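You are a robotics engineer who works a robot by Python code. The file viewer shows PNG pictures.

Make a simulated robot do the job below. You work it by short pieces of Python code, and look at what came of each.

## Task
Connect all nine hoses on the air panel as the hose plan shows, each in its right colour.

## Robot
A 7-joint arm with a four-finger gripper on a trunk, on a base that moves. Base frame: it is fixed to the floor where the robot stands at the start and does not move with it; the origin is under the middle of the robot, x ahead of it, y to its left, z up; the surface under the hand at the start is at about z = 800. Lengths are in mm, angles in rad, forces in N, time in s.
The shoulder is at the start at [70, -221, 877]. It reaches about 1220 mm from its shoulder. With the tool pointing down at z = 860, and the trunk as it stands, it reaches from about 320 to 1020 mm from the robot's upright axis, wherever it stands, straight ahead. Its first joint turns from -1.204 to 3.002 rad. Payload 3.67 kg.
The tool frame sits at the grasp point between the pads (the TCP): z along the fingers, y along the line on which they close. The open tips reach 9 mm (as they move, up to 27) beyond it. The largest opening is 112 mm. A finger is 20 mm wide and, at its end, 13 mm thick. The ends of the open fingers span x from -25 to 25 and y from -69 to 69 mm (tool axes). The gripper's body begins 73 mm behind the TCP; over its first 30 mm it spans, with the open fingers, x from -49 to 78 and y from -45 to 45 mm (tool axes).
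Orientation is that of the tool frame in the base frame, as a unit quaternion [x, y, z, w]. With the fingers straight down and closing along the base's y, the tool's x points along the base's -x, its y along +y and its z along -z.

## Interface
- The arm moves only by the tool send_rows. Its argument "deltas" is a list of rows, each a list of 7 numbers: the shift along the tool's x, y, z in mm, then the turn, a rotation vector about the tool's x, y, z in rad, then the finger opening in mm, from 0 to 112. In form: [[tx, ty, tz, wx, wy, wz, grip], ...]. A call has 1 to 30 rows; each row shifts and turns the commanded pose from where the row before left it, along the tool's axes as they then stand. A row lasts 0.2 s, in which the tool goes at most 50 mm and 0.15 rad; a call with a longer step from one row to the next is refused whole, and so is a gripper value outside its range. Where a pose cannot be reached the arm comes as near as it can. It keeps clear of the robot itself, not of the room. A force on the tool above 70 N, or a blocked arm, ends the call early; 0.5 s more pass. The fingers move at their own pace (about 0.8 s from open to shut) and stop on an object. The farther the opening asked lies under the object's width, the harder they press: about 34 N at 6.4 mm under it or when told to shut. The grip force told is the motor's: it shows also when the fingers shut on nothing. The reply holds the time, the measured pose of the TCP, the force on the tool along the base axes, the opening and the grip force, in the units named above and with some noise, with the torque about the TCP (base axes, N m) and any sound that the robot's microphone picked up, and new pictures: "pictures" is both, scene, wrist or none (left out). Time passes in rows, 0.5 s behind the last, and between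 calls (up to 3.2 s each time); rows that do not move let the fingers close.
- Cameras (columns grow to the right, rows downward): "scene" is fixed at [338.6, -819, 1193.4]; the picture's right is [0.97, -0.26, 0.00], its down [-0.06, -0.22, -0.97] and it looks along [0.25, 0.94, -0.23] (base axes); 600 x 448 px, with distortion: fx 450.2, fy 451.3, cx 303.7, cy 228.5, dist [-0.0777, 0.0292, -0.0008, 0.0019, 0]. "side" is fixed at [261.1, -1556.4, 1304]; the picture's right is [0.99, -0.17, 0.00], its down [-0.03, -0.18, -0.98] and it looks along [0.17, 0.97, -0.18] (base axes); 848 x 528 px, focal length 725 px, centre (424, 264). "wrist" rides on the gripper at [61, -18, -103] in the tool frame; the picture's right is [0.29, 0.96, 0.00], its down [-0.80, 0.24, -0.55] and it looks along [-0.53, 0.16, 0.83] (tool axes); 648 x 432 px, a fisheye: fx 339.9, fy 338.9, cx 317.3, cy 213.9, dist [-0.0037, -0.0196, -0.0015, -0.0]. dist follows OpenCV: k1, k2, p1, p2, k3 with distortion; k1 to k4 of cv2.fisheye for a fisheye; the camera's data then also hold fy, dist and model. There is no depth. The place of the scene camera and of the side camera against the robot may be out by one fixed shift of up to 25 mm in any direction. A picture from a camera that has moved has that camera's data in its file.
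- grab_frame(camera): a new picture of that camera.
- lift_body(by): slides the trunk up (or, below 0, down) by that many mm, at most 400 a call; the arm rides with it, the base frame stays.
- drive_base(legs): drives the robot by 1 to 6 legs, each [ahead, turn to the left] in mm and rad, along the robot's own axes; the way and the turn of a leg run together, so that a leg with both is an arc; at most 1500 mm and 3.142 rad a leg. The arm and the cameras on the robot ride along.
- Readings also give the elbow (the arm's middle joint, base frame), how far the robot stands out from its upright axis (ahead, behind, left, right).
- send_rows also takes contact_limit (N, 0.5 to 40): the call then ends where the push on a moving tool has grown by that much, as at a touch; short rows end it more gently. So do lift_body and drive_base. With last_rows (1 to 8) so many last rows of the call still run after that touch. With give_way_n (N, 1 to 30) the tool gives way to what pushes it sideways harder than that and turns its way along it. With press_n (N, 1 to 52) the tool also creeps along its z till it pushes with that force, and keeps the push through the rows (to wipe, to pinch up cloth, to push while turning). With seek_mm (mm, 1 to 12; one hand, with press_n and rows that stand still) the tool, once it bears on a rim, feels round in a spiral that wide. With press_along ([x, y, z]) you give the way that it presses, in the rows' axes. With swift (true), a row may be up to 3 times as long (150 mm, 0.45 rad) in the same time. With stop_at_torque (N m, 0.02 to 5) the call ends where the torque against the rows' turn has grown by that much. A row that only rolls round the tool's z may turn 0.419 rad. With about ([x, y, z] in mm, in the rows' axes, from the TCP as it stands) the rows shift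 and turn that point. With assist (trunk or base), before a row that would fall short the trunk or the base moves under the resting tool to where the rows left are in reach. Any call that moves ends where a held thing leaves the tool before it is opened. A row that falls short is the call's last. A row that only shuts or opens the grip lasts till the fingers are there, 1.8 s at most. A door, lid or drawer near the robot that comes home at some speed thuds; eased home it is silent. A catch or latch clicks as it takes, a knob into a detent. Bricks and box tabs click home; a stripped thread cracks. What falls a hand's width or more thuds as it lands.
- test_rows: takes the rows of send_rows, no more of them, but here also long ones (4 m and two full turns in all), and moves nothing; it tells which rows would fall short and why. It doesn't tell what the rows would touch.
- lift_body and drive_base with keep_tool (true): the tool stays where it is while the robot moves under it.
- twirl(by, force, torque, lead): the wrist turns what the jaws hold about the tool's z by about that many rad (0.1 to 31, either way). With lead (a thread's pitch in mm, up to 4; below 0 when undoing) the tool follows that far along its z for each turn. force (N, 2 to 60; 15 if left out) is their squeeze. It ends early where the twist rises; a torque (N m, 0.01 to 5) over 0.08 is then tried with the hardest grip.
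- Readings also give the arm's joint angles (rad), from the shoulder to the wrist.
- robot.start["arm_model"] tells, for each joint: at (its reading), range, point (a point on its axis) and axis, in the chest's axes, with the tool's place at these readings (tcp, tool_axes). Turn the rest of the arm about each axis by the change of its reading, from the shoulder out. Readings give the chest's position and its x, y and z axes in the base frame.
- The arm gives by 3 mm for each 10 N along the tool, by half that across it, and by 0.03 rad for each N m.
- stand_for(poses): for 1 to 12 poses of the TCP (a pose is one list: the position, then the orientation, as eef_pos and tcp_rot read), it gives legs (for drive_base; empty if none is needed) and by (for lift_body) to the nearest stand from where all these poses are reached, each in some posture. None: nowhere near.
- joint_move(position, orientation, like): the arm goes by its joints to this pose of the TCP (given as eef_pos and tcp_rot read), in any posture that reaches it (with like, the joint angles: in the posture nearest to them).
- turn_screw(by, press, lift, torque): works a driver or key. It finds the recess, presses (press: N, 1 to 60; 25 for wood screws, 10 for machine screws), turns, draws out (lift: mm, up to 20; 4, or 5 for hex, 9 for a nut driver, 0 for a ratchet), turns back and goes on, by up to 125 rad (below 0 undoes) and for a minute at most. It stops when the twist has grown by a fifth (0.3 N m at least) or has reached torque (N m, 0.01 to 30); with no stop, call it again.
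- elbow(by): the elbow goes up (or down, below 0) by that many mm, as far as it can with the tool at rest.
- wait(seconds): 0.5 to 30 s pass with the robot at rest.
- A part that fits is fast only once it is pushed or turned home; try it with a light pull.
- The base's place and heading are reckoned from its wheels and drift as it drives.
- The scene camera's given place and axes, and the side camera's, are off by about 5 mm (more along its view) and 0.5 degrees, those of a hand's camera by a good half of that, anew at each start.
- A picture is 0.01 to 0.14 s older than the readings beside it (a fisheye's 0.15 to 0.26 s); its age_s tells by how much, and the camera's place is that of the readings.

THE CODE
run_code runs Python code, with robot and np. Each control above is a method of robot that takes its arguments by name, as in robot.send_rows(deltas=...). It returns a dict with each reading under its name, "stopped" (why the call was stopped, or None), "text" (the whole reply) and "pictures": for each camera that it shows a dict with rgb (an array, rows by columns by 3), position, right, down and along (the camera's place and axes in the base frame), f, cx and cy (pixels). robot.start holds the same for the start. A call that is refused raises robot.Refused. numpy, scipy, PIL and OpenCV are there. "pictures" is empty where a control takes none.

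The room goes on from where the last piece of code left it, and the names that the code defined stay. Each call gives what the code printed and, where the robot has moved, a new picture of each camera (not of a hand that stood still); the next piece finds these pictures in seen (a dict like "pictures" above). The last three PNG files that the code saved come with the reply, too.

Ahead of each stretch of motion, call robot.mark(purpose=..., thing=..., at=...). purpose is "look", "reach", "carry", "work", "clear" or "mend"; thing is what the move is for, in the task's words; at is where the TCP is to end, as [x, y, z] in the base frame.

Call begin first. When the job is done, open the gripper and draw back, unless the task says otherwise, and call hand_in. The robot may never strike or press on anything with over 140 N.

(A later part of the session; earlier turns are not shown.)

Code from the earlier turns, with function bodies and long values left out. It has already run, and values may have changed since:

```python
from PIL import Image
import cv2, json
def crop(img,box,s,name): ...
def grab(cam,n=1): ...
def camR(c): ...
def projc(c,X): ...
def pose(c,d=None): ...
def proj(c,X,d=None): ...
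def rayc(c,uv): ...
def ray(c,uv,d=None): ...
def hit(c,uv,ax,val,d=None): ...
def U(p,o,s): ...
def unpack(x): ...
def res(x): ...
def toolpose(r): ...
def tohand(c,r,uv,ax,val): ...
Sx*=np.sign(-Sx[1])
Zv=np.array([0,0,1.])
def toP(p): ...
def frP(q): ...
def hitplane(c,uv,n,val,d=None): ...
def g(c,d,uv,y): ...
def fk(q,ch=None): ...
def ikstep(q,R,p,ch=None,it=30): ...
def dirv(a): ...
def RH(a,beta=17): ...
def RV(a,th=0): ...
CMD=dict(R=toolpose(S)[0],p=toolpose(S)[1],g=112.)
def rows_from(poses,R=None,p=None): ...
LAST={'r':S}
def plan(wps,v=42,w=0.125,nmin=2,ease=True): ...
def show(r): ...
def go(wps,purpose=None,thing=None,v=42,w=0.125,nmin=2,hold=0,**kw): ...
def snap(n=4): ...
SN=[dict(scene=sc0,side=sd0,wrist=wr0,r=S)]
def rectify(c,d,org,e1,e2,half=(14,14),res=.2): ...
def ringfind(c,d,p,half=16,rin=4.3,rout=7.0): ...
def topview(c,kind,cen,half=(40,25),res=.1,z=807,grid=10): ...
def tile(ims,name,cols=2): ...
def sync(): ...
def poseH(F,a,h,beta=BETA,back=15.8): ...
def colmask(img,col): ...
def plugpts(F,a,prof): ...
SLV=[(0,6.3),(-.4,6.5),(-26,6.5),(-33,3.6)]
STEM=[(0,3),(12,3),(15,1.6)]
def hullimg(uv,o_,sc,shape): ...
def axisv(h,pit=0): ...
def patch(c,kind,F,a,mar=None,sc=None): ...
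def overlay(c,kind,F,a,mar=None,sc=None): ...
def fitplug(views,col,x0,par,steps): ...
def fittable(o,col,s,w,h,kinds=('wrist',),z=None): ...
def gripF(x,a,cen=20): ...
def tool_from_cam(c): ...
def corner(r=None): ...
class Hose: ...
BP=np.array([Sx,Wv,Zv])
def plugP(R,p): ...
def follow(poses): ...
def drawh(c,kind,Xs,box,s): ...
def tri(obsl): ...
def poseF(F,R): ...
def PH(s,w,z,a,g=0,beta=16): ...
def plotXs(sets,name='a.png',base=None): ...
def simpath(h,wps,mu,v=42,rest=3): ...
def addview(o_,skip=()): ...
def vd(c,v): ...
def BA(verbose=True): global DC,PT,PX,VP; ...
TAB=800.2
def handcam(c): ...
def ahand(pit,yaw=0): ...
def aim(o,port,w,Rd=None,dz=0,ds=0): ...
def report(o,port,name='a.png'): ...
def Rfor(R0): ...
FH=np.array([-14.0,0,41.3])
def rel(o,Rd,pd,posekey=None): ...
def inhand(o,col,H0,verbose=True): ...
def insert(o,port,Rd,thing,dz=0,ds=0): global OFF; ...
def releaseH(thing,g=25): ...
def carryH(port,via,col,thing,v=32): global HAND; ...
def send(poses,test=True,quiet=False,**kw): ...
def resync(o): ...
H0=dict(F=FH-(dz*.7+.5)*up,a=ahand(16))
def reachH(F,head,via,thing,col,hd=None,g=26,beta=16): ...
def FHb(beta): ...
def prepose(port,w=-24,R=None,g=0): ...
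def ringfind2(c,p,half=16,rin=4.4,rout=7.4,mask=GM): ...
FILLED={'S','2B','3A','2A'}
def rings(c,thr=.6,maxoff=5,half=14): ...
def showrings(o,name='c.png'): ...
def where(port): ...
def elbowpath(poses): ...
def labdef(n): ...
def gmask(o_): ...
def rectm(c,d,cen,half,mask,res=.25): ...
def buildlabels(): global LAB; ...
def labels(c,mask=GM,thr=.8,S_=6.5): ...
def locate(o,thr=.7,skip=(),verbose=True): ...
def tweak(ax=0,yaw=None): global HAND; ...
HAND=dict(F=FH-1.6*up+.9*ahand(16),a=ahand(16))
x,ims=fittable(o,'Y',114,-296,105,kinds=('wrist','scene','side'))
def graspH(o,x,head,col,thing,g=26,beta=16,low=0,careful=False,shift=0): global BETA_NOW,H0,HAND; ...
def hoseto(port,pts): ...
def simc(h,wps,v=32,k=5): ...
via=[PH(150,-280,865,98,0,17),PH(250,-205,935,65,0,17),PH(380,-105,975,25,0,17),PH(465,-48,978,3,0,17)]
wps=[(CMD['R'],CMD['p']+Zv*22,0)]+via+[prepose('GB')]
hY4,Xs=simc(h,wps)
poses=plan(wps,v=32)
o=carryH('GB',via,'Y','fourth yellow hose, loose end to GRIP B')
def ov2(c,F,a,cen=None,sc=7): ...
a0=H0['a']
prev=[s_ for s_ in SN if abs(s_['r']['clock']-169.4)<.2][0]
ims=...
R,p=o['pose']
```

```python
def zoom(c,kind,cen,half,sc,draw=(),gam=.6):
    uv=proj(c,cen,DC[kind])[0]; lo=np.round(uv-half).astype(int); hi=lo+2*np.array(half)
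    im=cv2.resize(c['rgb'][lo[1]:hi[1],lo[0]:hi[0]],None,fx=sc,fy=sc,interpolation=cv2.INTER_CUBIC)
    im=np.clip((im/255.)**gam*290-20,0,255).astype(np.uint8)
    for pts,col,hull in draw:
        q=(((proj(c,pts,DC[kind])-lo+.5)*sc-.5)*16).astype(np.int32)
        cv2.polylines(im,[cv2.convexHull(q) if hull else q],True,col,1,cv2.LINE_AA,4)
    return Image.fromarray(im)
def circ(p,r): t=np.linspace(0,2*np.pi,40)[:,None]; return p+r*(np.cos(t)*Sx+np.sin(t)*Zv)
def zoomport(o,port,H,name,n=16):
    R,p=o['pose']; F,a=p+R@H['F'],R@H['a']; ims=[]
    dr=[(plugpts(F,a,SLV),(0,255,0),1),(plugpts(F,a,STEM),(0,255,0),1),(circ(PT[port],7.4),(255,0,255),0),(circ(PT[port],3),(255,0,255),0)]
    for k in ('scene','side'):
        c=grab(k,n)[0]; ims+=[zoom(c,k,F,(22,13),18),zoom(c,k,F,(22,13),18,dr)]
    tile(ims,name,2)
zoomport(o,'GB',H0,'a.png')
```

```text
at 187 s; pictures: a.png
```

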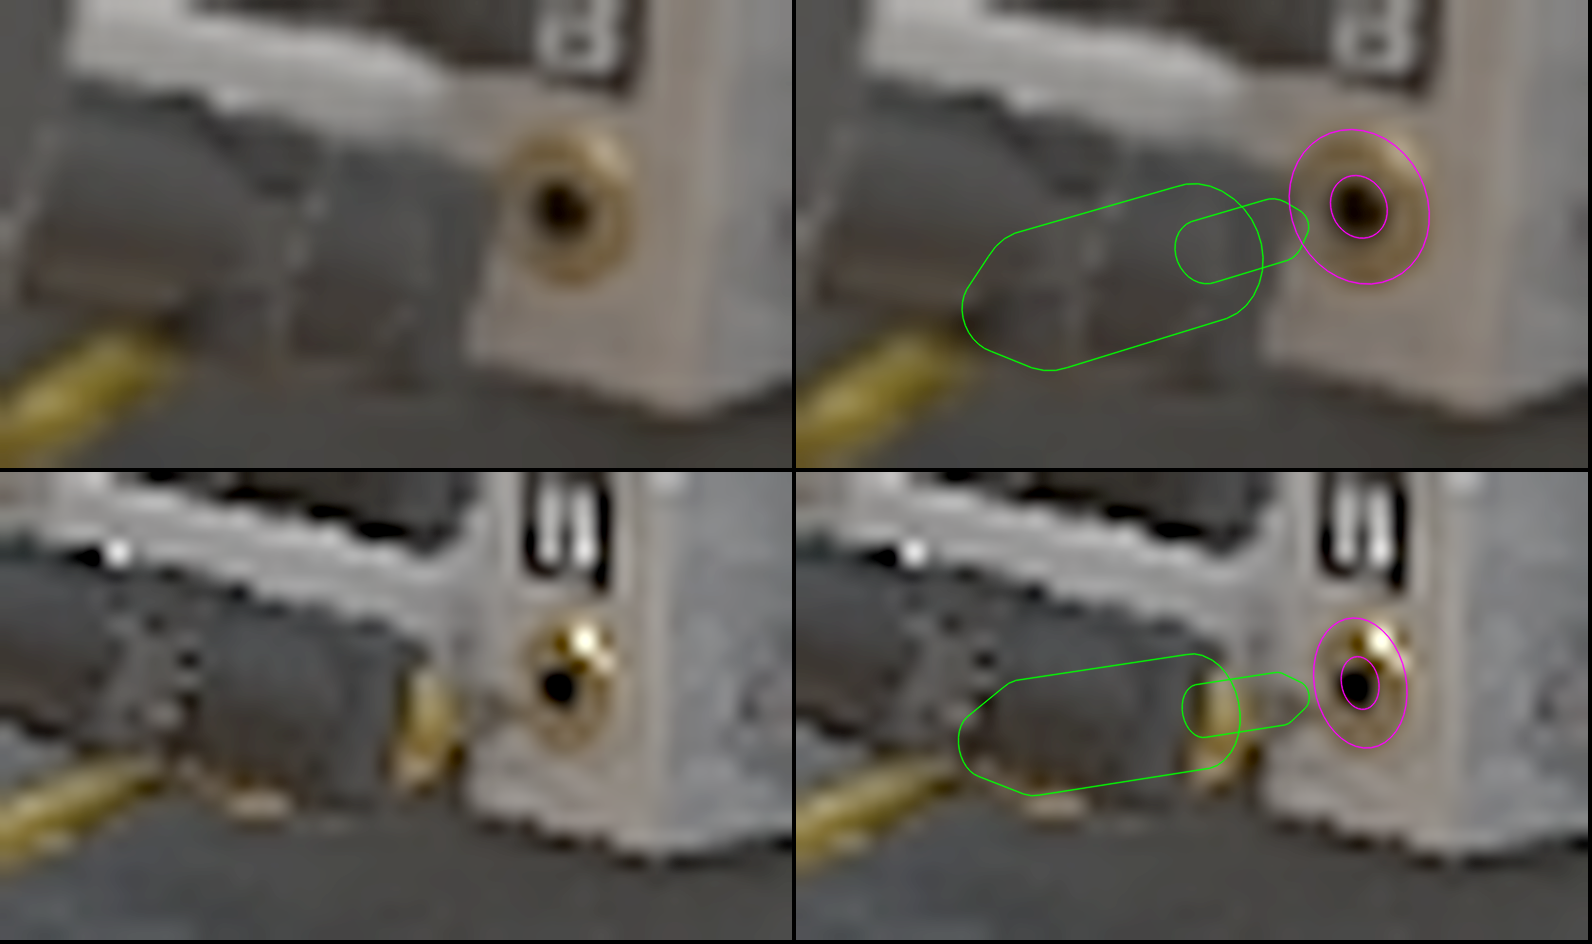

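```python
def sethand(ax,dh,yaw=-.7):
    global HAND
    a0=H0['a']; u=np.array([a0[2],0,-a0[0]]); a=a0*np.cos(np.radians(yaw))+np.array([0,1.,0])*np.sin(np.radians(yaw))
    HAND=dict(F=H0['F']+a0*(ax-20)+u*dh+20*a,a=a)
sethand(1,-1.3,-1)
resync(o); ok=insert(o,'GB',Rfor(RH(0,17)),'fourth yellow hose into GRIP B',dz=0); print(ok)
```

```text
P [ 480.52  -42.55 1000.7 ] err [ 1.19 -1.09  0.06] rot mrad [3. 1. 1.] F [-0.82 -2.7  -0.8 ] gap 13.0 34.2 | q [ 2.61  0.95  0.74  2.15 -2.39 -0.52 -1.69] stopped: None
   > joints allow a turn about the tool's z of: [5.236, -1.92]
  at [ 0.63 -8.31 -0.49]
P [ 479.68  -34.27 1001.4 ] err [ 0.35 -7.81  0.76] rot mrad [-10.   1.   1.] F [ -0.76 -19.23  -0.6 ] gap 12.4 34.3 | q [ 2.6   0.93  0.74  2.13 -2.36 -0.51 -1.7 ] stopped: None
   > joints allow a turn about the tool's z of: [5.236, -1.92]
   > heard: snap
  at [-0.21  0.22 -0.53]
True
at 190 s; pictures: scene, wrist, side
```

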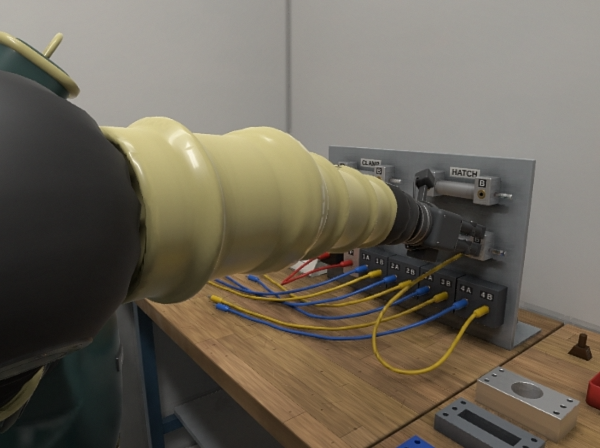

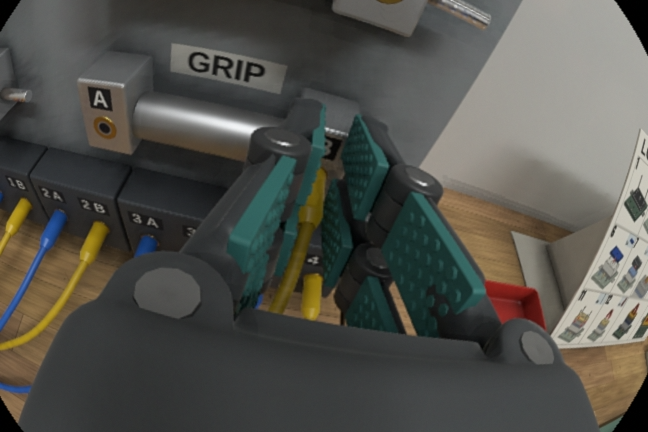

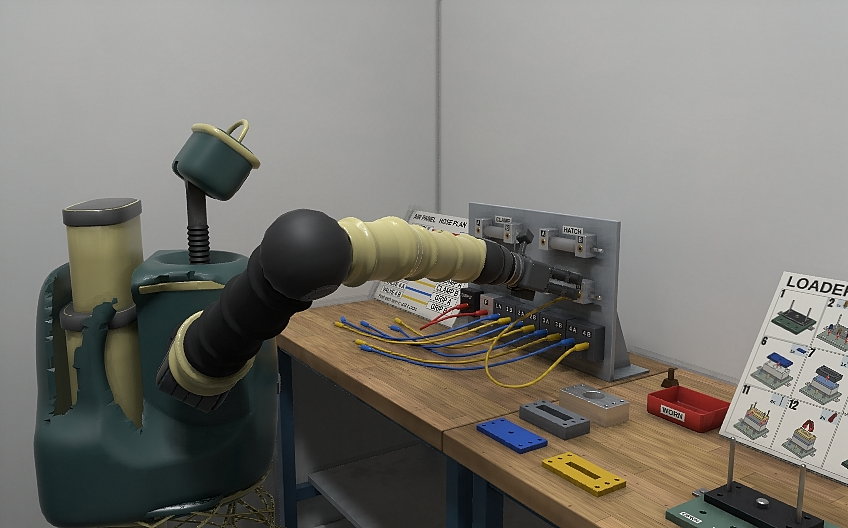

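```python
FILLED.add('GB')
o=snap(8)
topview(o['side'],'side',(100,-190),(380,170),.5,804,50).save('a.png')
topview(o['scene'],'scene',(100,-190),(380,170),.5,804,50).save('b.png')
xB4,ims=fittable(o,'B',66,-280,105,kinds=('scene','side'))
xY3,ims2=fittable(o,'Y',15,-268,100,kinds=('scene','side'))
tile(ims+ims2,'c.png',4)
```

```text
plug [  72.01 -280.98  105.41]
plug [  19.89 -267.18   97.29]
at 190 s; pictures: a.png, b.png, c.png
```

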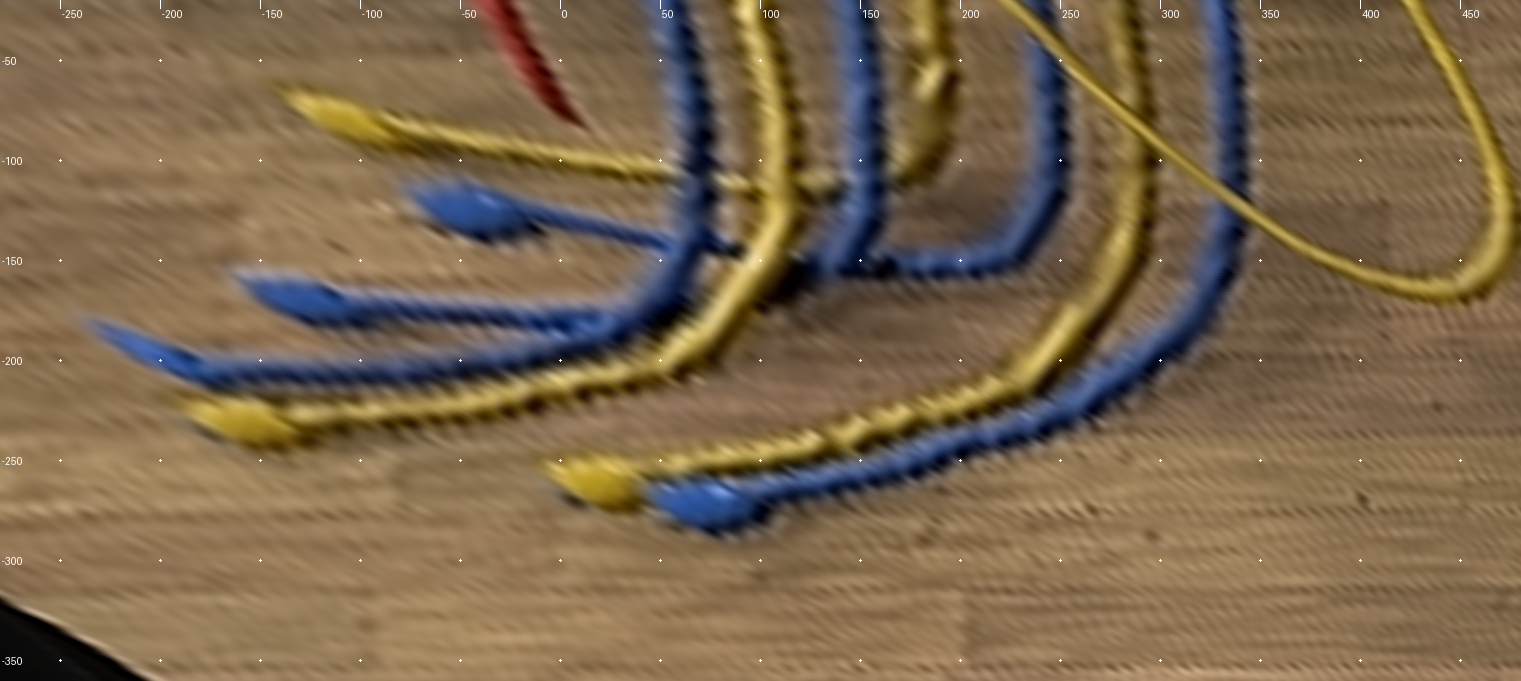

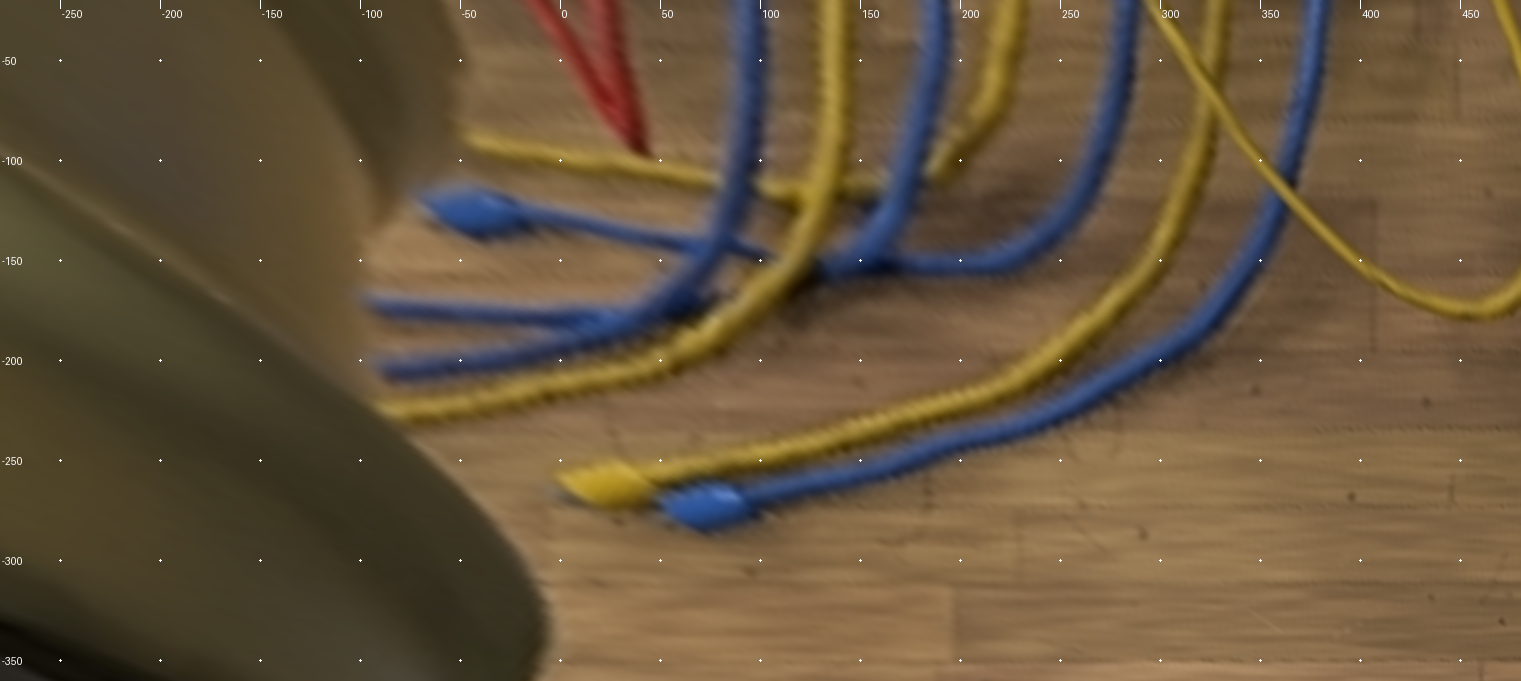

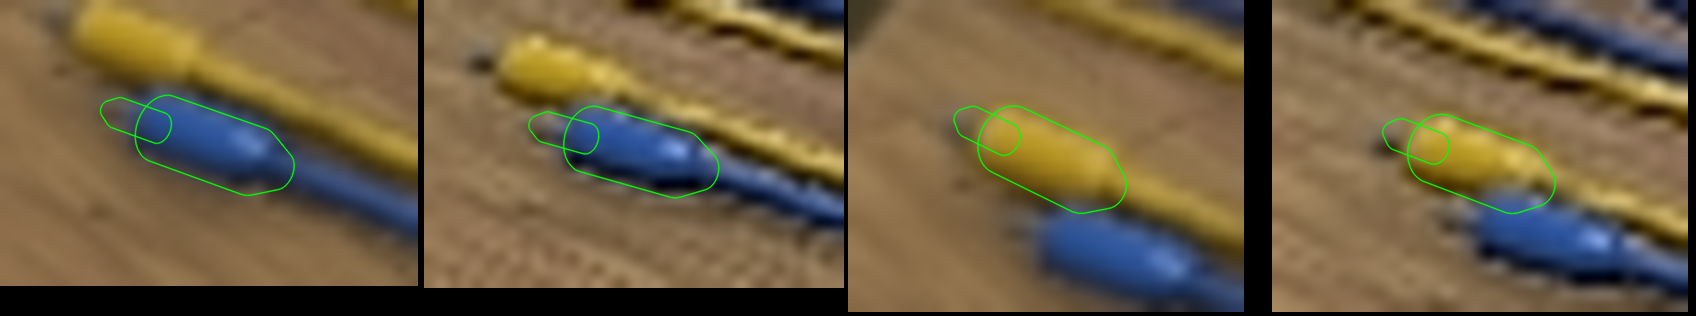

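```python
releaseH('fourth yellow hose')
o,x=reachH((70,-281),103,[PH(385,-85,1025,22,22,17),PH(205,-185,965,64,20,17)],'fourth blue hose, loose end','B',hd=105,g=20,beta=17)
x,ims=fittable(o,'B',*x,kinds=('wrist','scene','side')); tile(ims,'d.png',3)
topview(o['wrist'],'wrist',(80,-270),(85,45),.11,805).save('e.png')
```

```text
NOT SENT would fall short: row 8, 9, 10, 11, 12, 13, 14, 15, 16 (row 8: joint 3, 7 at its end (1 is at the shoulder); short by 19.0 mm and 0.087 rad; another posture of the arm reaches the last pose; with assist the robot looks for a place from which the rows are in reach)
Traceback (most recent call last):
  File "code87", line 2, in <module>
    o,x=reachH((70,-281),103,[PH(385,-85,1025,22,22,17),PH(205,-185,965,64,20,17)],'fourth blue hose, loose end','B',hd=105,g=20,beta=17)
        ~~~~~~^^^^^^^^^^^^^^^^^^^^^^^^^^^^^^^^^^^^^^^^^^^^^^^^^^^^^^^^^^^^^^^^^^^^^^^^^^^^^^^^^^^^^^^^^^^^^^^^^^^^^^^^^^^^^^^^^^^^^^^^^^^
  File "code51", line 5, in reachH
    r=go(via+[(Rg,pg+Zv*35-dirv(head)*15,g),(Rg,pg,g)],'reach',thing,hold=1)
  File "code8", line 49, in go
    return send(poses,**kw)
  File "code40", line 6, in send
    if 'every row is in reach' not in tt: print('NOT SENT',tt); raise RuntimeError(tt)
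                                                                ^^^^^^^^^^^^^^^^^^^^^^
RuntimeError: would fall short: row 8, 9, 10, 11, 12, 13, 14, 15, 16 (row 8: joint 3, 7 at its end (1 is at the shoulder); short by 19.0 mm and 0.087 rad; another posture of the arm reaches the last pose; with assist the robot looks for a place from which the rows are in reach)
at 192 s; pictures: scene, wrist, side
```

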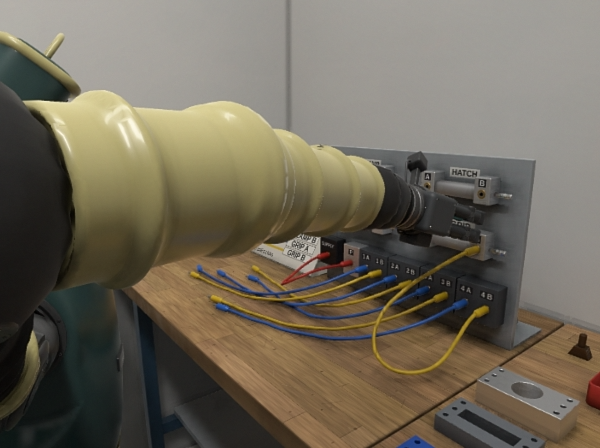

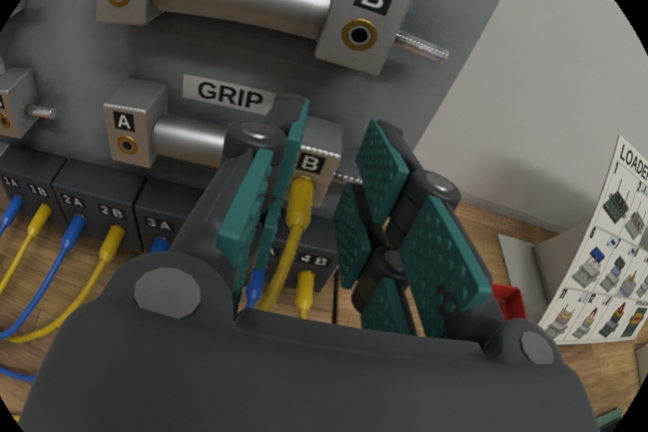

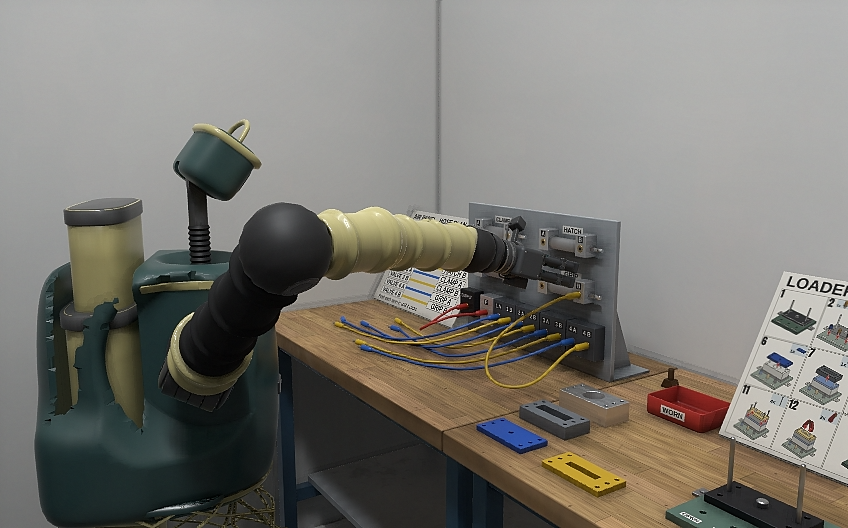

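```python
def tryp(wps,v=42,verbose=True):
    poses=plan(wps,v=v); t=robot.test_rows(deltas=rows_from(poses)[:30])['text']
    q=np.array(LAST['r']['joint angles']); Rf,pf,_,_=fk(q); off=pf-CMD['p']; Q=[q]
    for R,p,g in poses: q,e=ikstep(q,R,p+off); Q.append(q)
    Q=np.array(Q); print(len(poses),t[:90],'| maxstep',np.abs(np.diff(Q,axis=0)).max().round(2),'q',Q[-1],'elbow',toP(fk(q)[2][3]).round()); return Q
Rg,pg=poseH((70,-281),103,26,17,back=17); end=[(Rg,pg+Zv*35-dirv(103)*15,20),(Rg,pg,20)]
for b1,z1,z2 in [(17,1025,965),(12,1025,965),(9,1025,965),(14,1010,950),(12,1015,950),(10,1030,960)]:
    print(b1,z1,z2,end=' '); tryp([PH(385,-85,z1,22,22,b1),PH(205,-185,z2,64,20,17)]+end)
```

```text
17 1025 965 18 would fall short: row 8, 9, 10, 11, 12, 13, 14, 15, 16 (row 8: joint 3, 7 at its end (1 is | maxstep 0.96 q [ 0.96  0.38  2.51  2.48 -1.34 -1.27 -2.99] elbow [ 552. -376.  621.]
12 1025 965 18 every row is in reach | maxstep 0.23 q [ 2.41  0.57  0.73  2.29 -2.6   0.87 -2.15] elbow [ 595. -502. 1195.]
9 1025 965 18 every row is in reach | maxstep 0.15 q [ 2.44  0.55  0.7   2.29 -2.56  0.89 -2.19] elbow [ 584. -501. 1207.]
14 1010 950 18 every row is in reach | maxstep 0.24 q [ 2.42  0.56  0.72  2.29 -2.58  0.88 -2.16] elbow [ 591. -502. 1200.]
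12 1015 950 18 every row is in reach | maxstep 0.15 q [ 2.47  0.51  0.66  2.29 -2.52  0.91 -2.23] elbow [ 570. -500. 1221.]
10 1030 960 18 every row is in reach | maxstep 0.15 q [ 2.45  0.53  0.67  2.29 -2.53  0.9  -2.21] elbow [ 575. -501. 1216.]
at 192 s; pictures: scene, wrist, side
```

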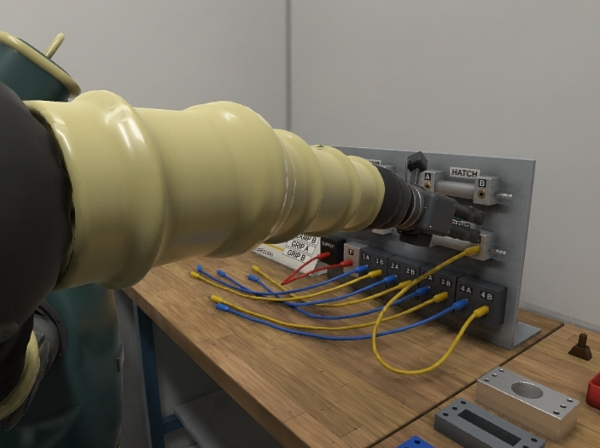

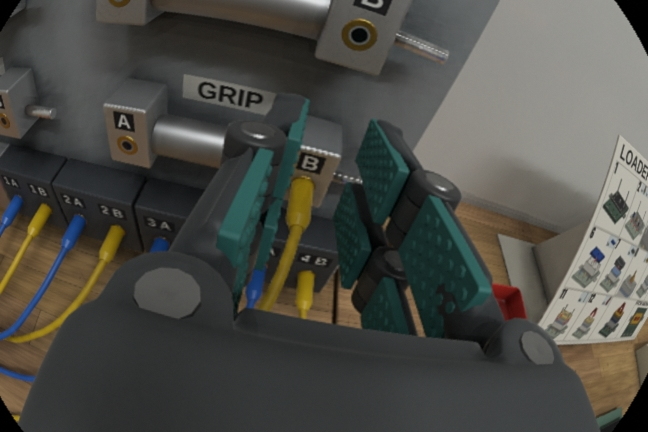

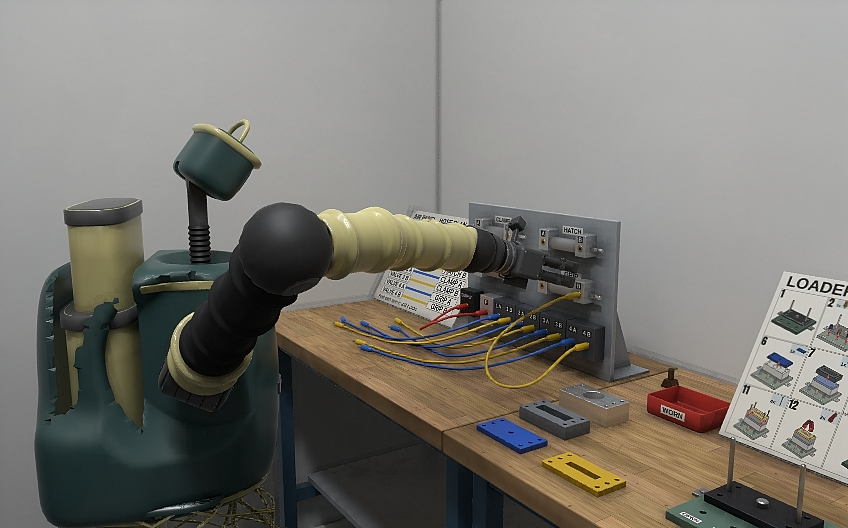

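```python
o,x=reachH((70,-281),103,[PH(385,-85,1018,22,22,11),PH(205,-185,955,64,20,17)],'fourth blue hose, loose end','B',hd=105,g=20,beta=17)
x,ims=fittable(o,'B',*x,kinds=('wrist','scene','side')); tile(ims,'d.png',3)
topview(o['wrist'],'wrist',(80,-270),(85,45),.11,805).save('e.png')
```

```text
P [ 106.51 -271.18  856.3 ] err [ 2.38  1.94 -1.56] rot mrad [ 5. -2.  1.] F [-0.39 -0.16  0.5 ] gap 20.4 0.1 | q [ 2.44  0.54  0.68  2.29 -2.55  0.89 -2.2 ] stopped: None
   > joints allow a turn about the tool's z of: [4.014, -1.047]
plug [  69.89 -279.06  106.36]
plug [  70.07 -278.87  106.21]
at 196 s; pictures: scene, wrist, side, b.png, d.png, e.png
```

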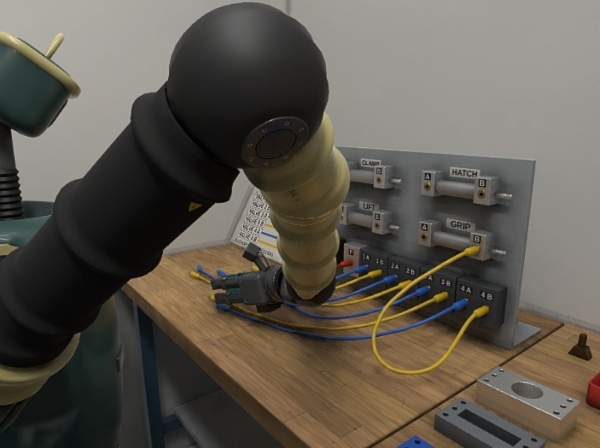

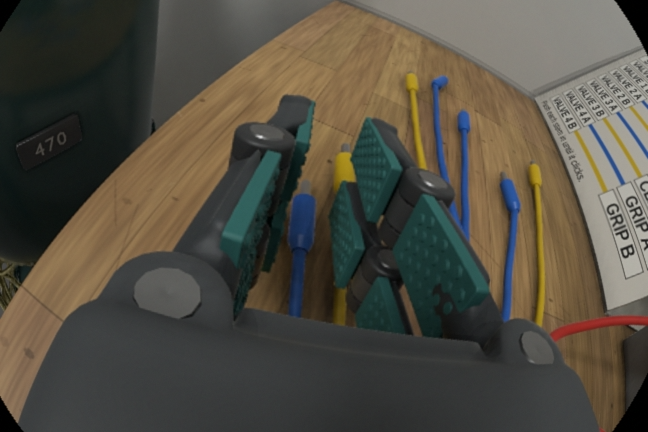

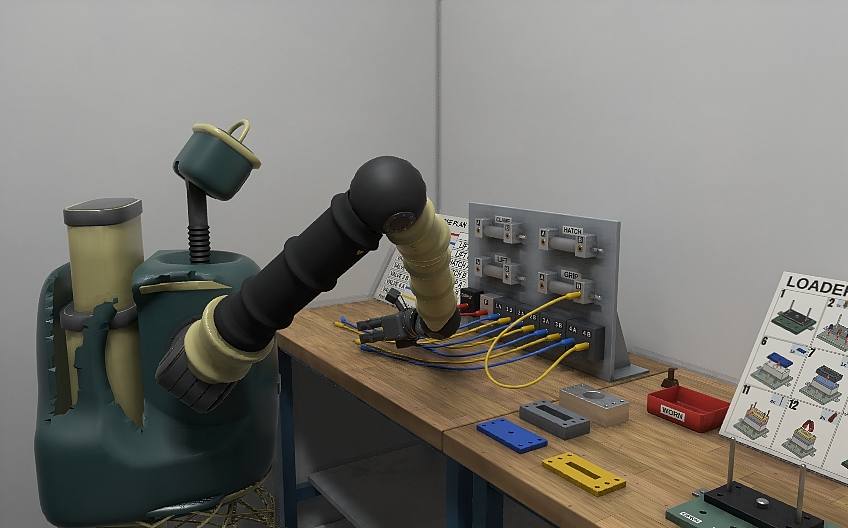

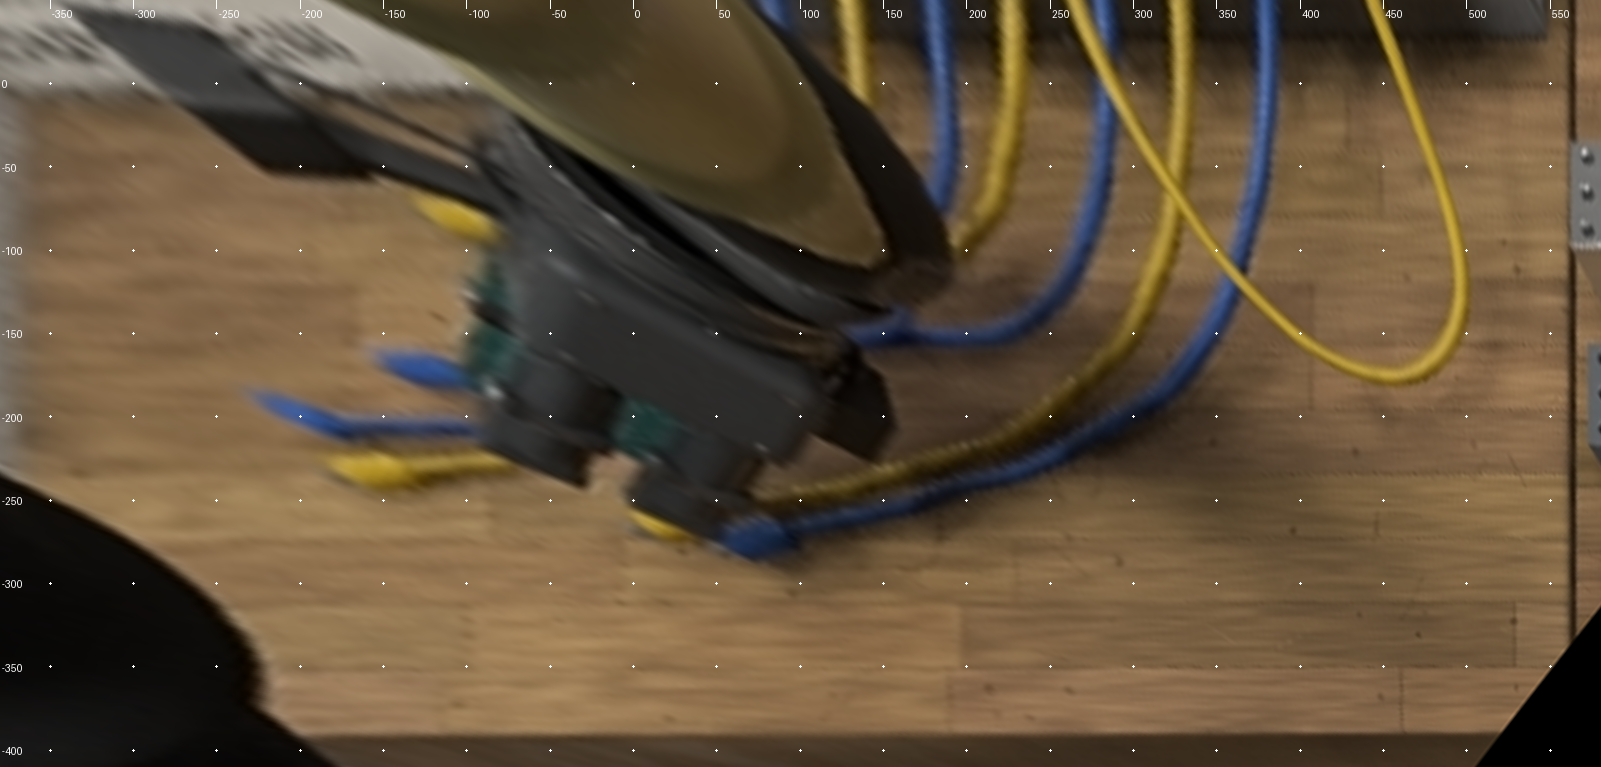

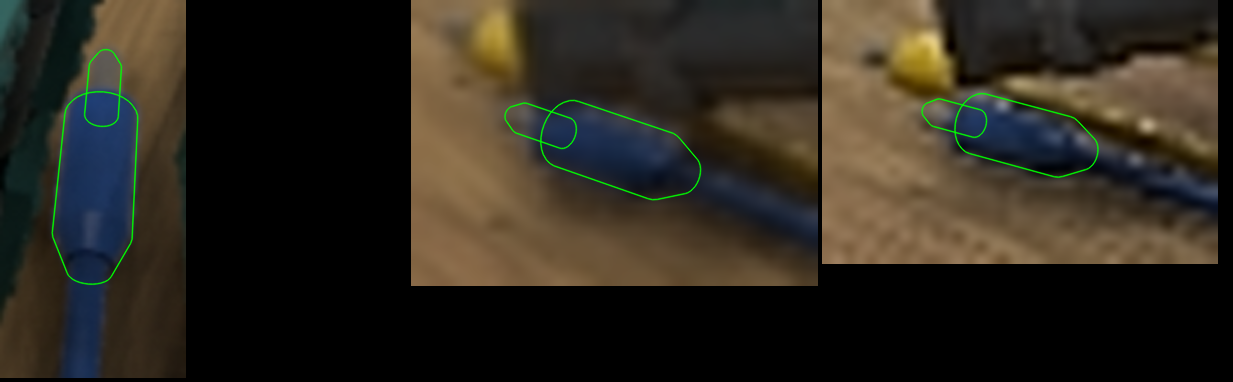

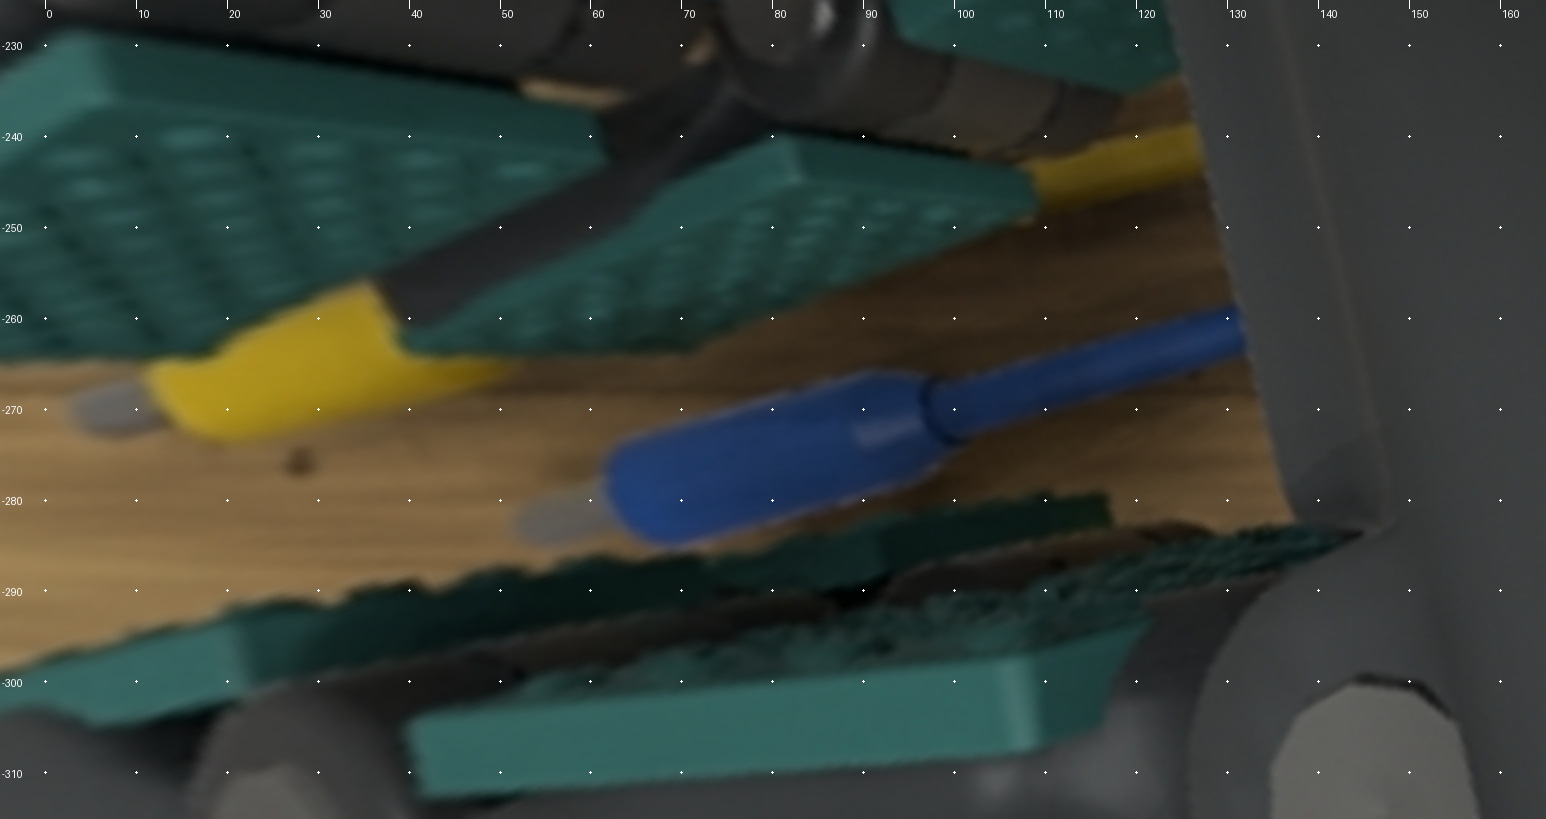

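```python
def graspH(o,x,head,col,thing,g=26,beta=16,low=0,careful=False,shift=0,slide=0):
    global HAND,H0,BETA_NOW
    BETA_NOW=beta; Fh,ah,uh=FHb(beta)
    Fg=gripF(x,head); Rd=RH(head,beta); pd=frP([Fg[0],Fg[1],TAB+6.5])-Rd@(Fh-.5*ah)
    R,p=rel(o,Rd,pd-Zv*low+Rd[:,1]*shift); print('delta',BP@(p-CMD['p'])); sl=R[:,1]*slide
    robot.mark(purpose='reach',thing=thing,at=list(p+sl))
    poses=plan([(R,p+Zv*17,g)],v=12,w=.07,nmin=1,ease=False)+[(R,p+Zv*9,g),(R,p+Zv*5+sl*.5,g),(R,p+Zv*2+sl,g),(R,p+sl,g)]
    if careful:
        r=send(poses,contact_limit=7); dz=tool_from_cam(grab('wrist')[0])[1][2]-pd[2]
        if dz>2 or (r['stopped'] and dz>1): print('BLOCKED',dz,BP@np.array(r['ft_torque'])); return snap()
        r=send([(R,CMD['p'],0)]*2)
    else: r=send(poses+[(R,p+sl,0),(R,p+sl,0)])
    o2=snap()
    R2,p2=tool_from_cam(o2['wrist']); dz=p2[2]-pd[2]; print('dz',round(dz,2))
    H0=dict(F=Fh-(dz*.6+.1)*uh,a=ah); HAND=inhand(o2,col,H0); o2['hand']=HAND
    tile([ov2(o2['wrist'],H0['F'],H0['a']),ov2(o2['wrist'],HAND['F'],HAND['a'])]+[overlay(o2[k],k,p2+R2@H0['F'],R2@H0['a'],14,10) for k in ('scene','side')],'c.png',4)
    assert 11.5<r['finger_gap']<14.5
    resync(o2); return o2
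o=graspH(o,x,104,'B','fourth blue hose, loose end',g=17,beta=17,careful=True,shift=-1,slide=-2.5,low=.5)
print(HAND)
```

```text
delta [ -3.1    0.62 -24.36]
P [ 103.75 -273.59  831.7 ] err [ 2.12  1.33 -1.8 ] rot mrad [ 4. -6. -1.] F [0.66 0.27 0.3 ] gap 17.3 0.0 | q [ 2.39  0.52  0.68  2.29 -2.56  0.88 -2.24] stopped: None
   > joints allow a turn about the tool's z of: [3.84, -1.047]
P [ 104.11 -273.53  831.6 ] err [ 2.47  1.4  -1.9 ] rot mrad [ 6. -5. -2.] F [0.39 0.16 0.4 ] gap 13.2 33.7 | q [ 2.39  0.52  0.68  2.29 -2.56  0.88 -2.24] stopped: None
   > mean force: [-0.3, -0.14, 0.0]
   > joints allow a turn about the tool's z of: [3.84, -1.047]
dz -2.7
in hand raw axial, yaw -3.55 2.06
{'F': array([-13.43,  -0.15,  36.92]), 'a': array([ 0.29, -0.01,  0.96])}
at 198 s; pictures: scene, wrist, side, c.png
```

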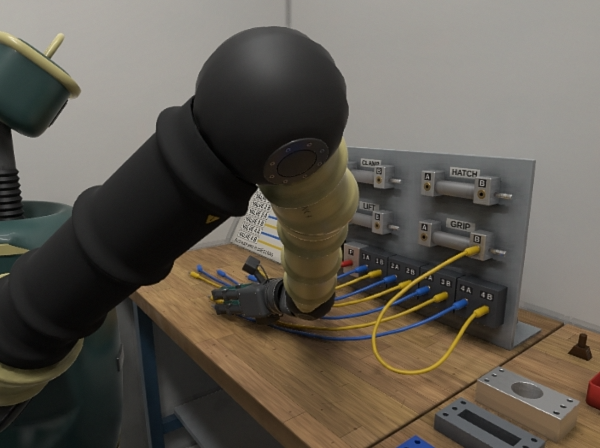

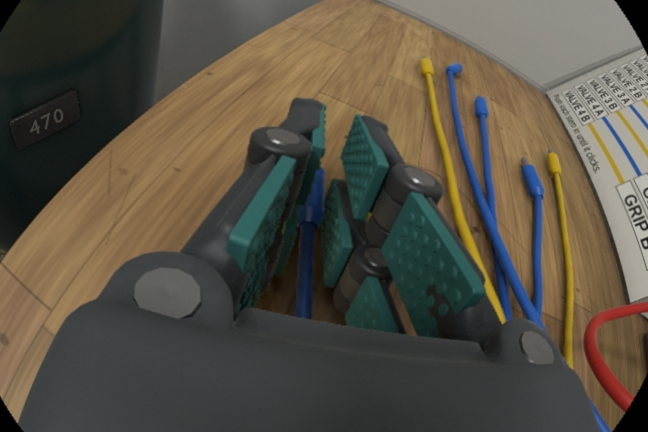

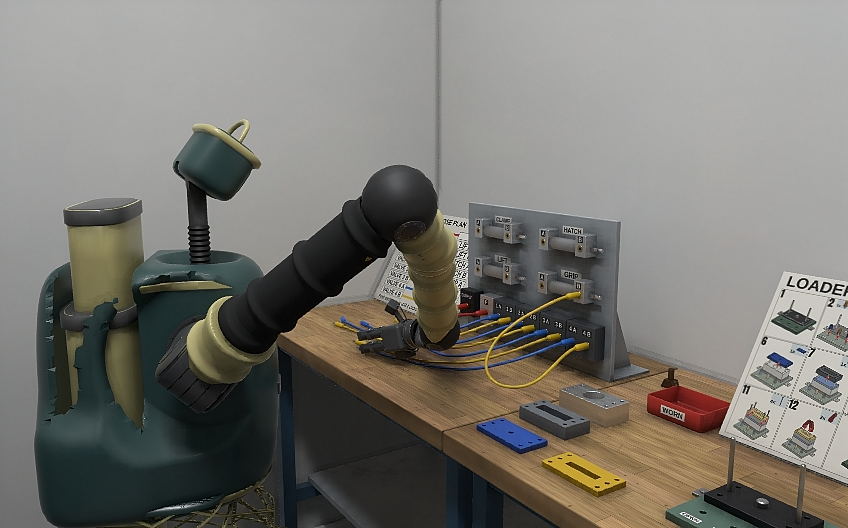

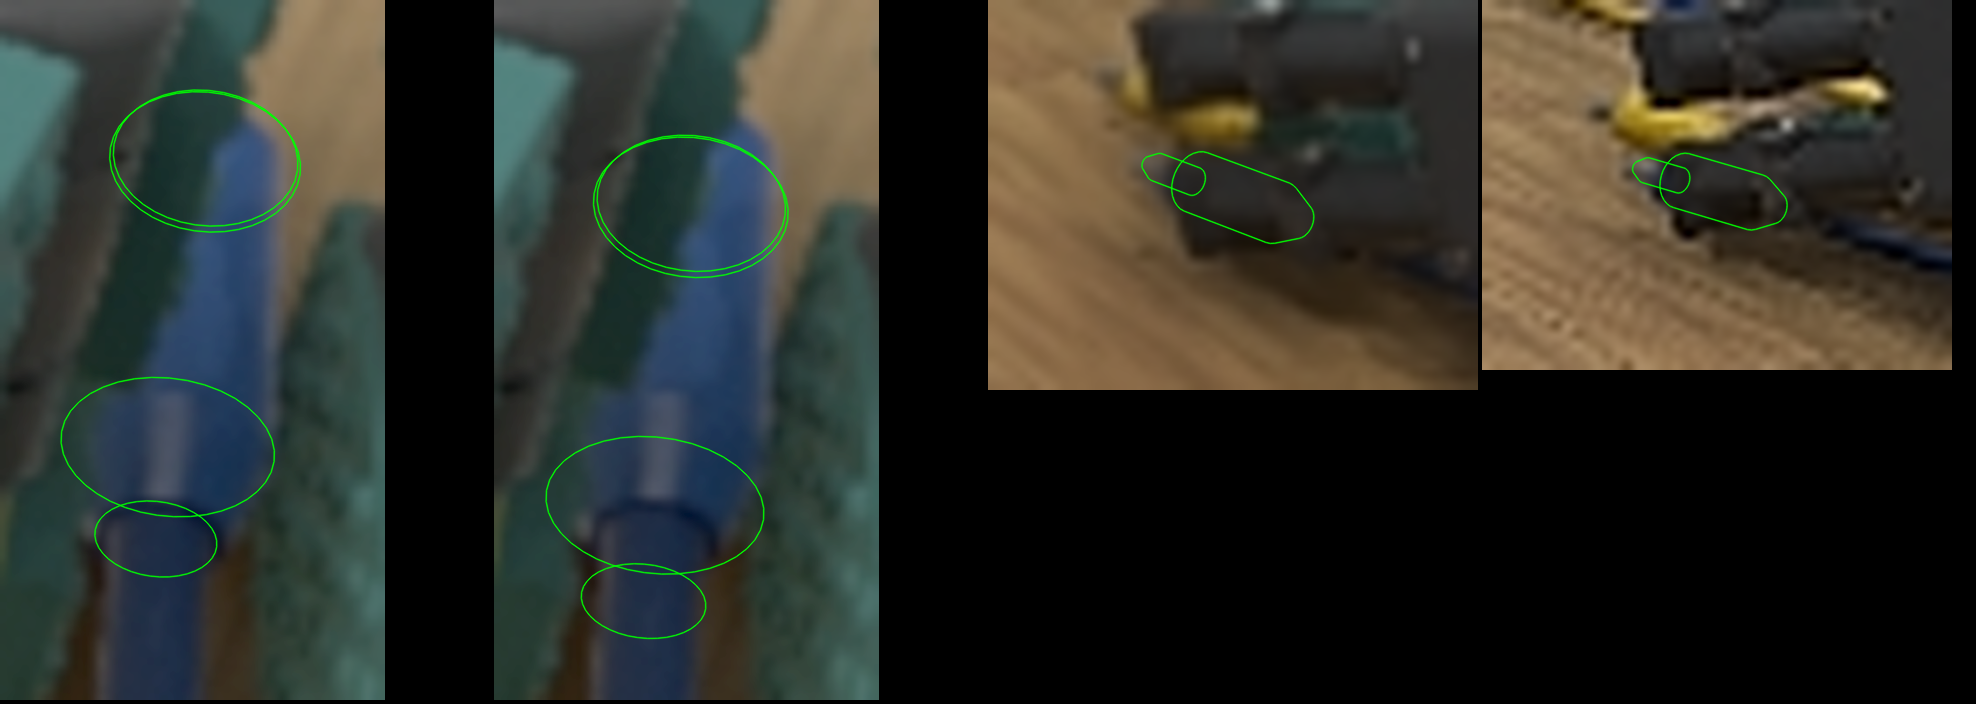

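```python
Fh,ah,uh=FHb(17); H0=dict(F=Fh,a=ah); sethand(.8,-.8,-1)
h=hoseto('4A',[(200,-243,803),(300,-200,806),(400,-130,840),(455,-70,868)])
OFF=np.zeros(3)
via=[PH(95,-270,865,97,0,17),PH(175,-200,935,65,0,17),PH(280,-105,972,27,0,15),PH(355,-48,978,3,0,17)]
wps=[(CMD['R'],CMD['p']+Zv*22,0)]+via+[prepose('GA')]
hB4,Xs=simc(h,wps)
plotXs([(X,c) for X,c in zip(Xs,['black','red','orange','green','cyan','blue','purple'])]+[(hY4.x,'gold')],'a.png',base=[])
Q=tryp(wps,32)
```

```text
18 every row is in reach | maxstep 0.22 q [ 2.4   0.91  1.09  2.28 -2.37 -0.82 -1.65] elbow [ 686. -623. 1120.]
at 198 s; pictures: scene, wrist, side, a.png
```

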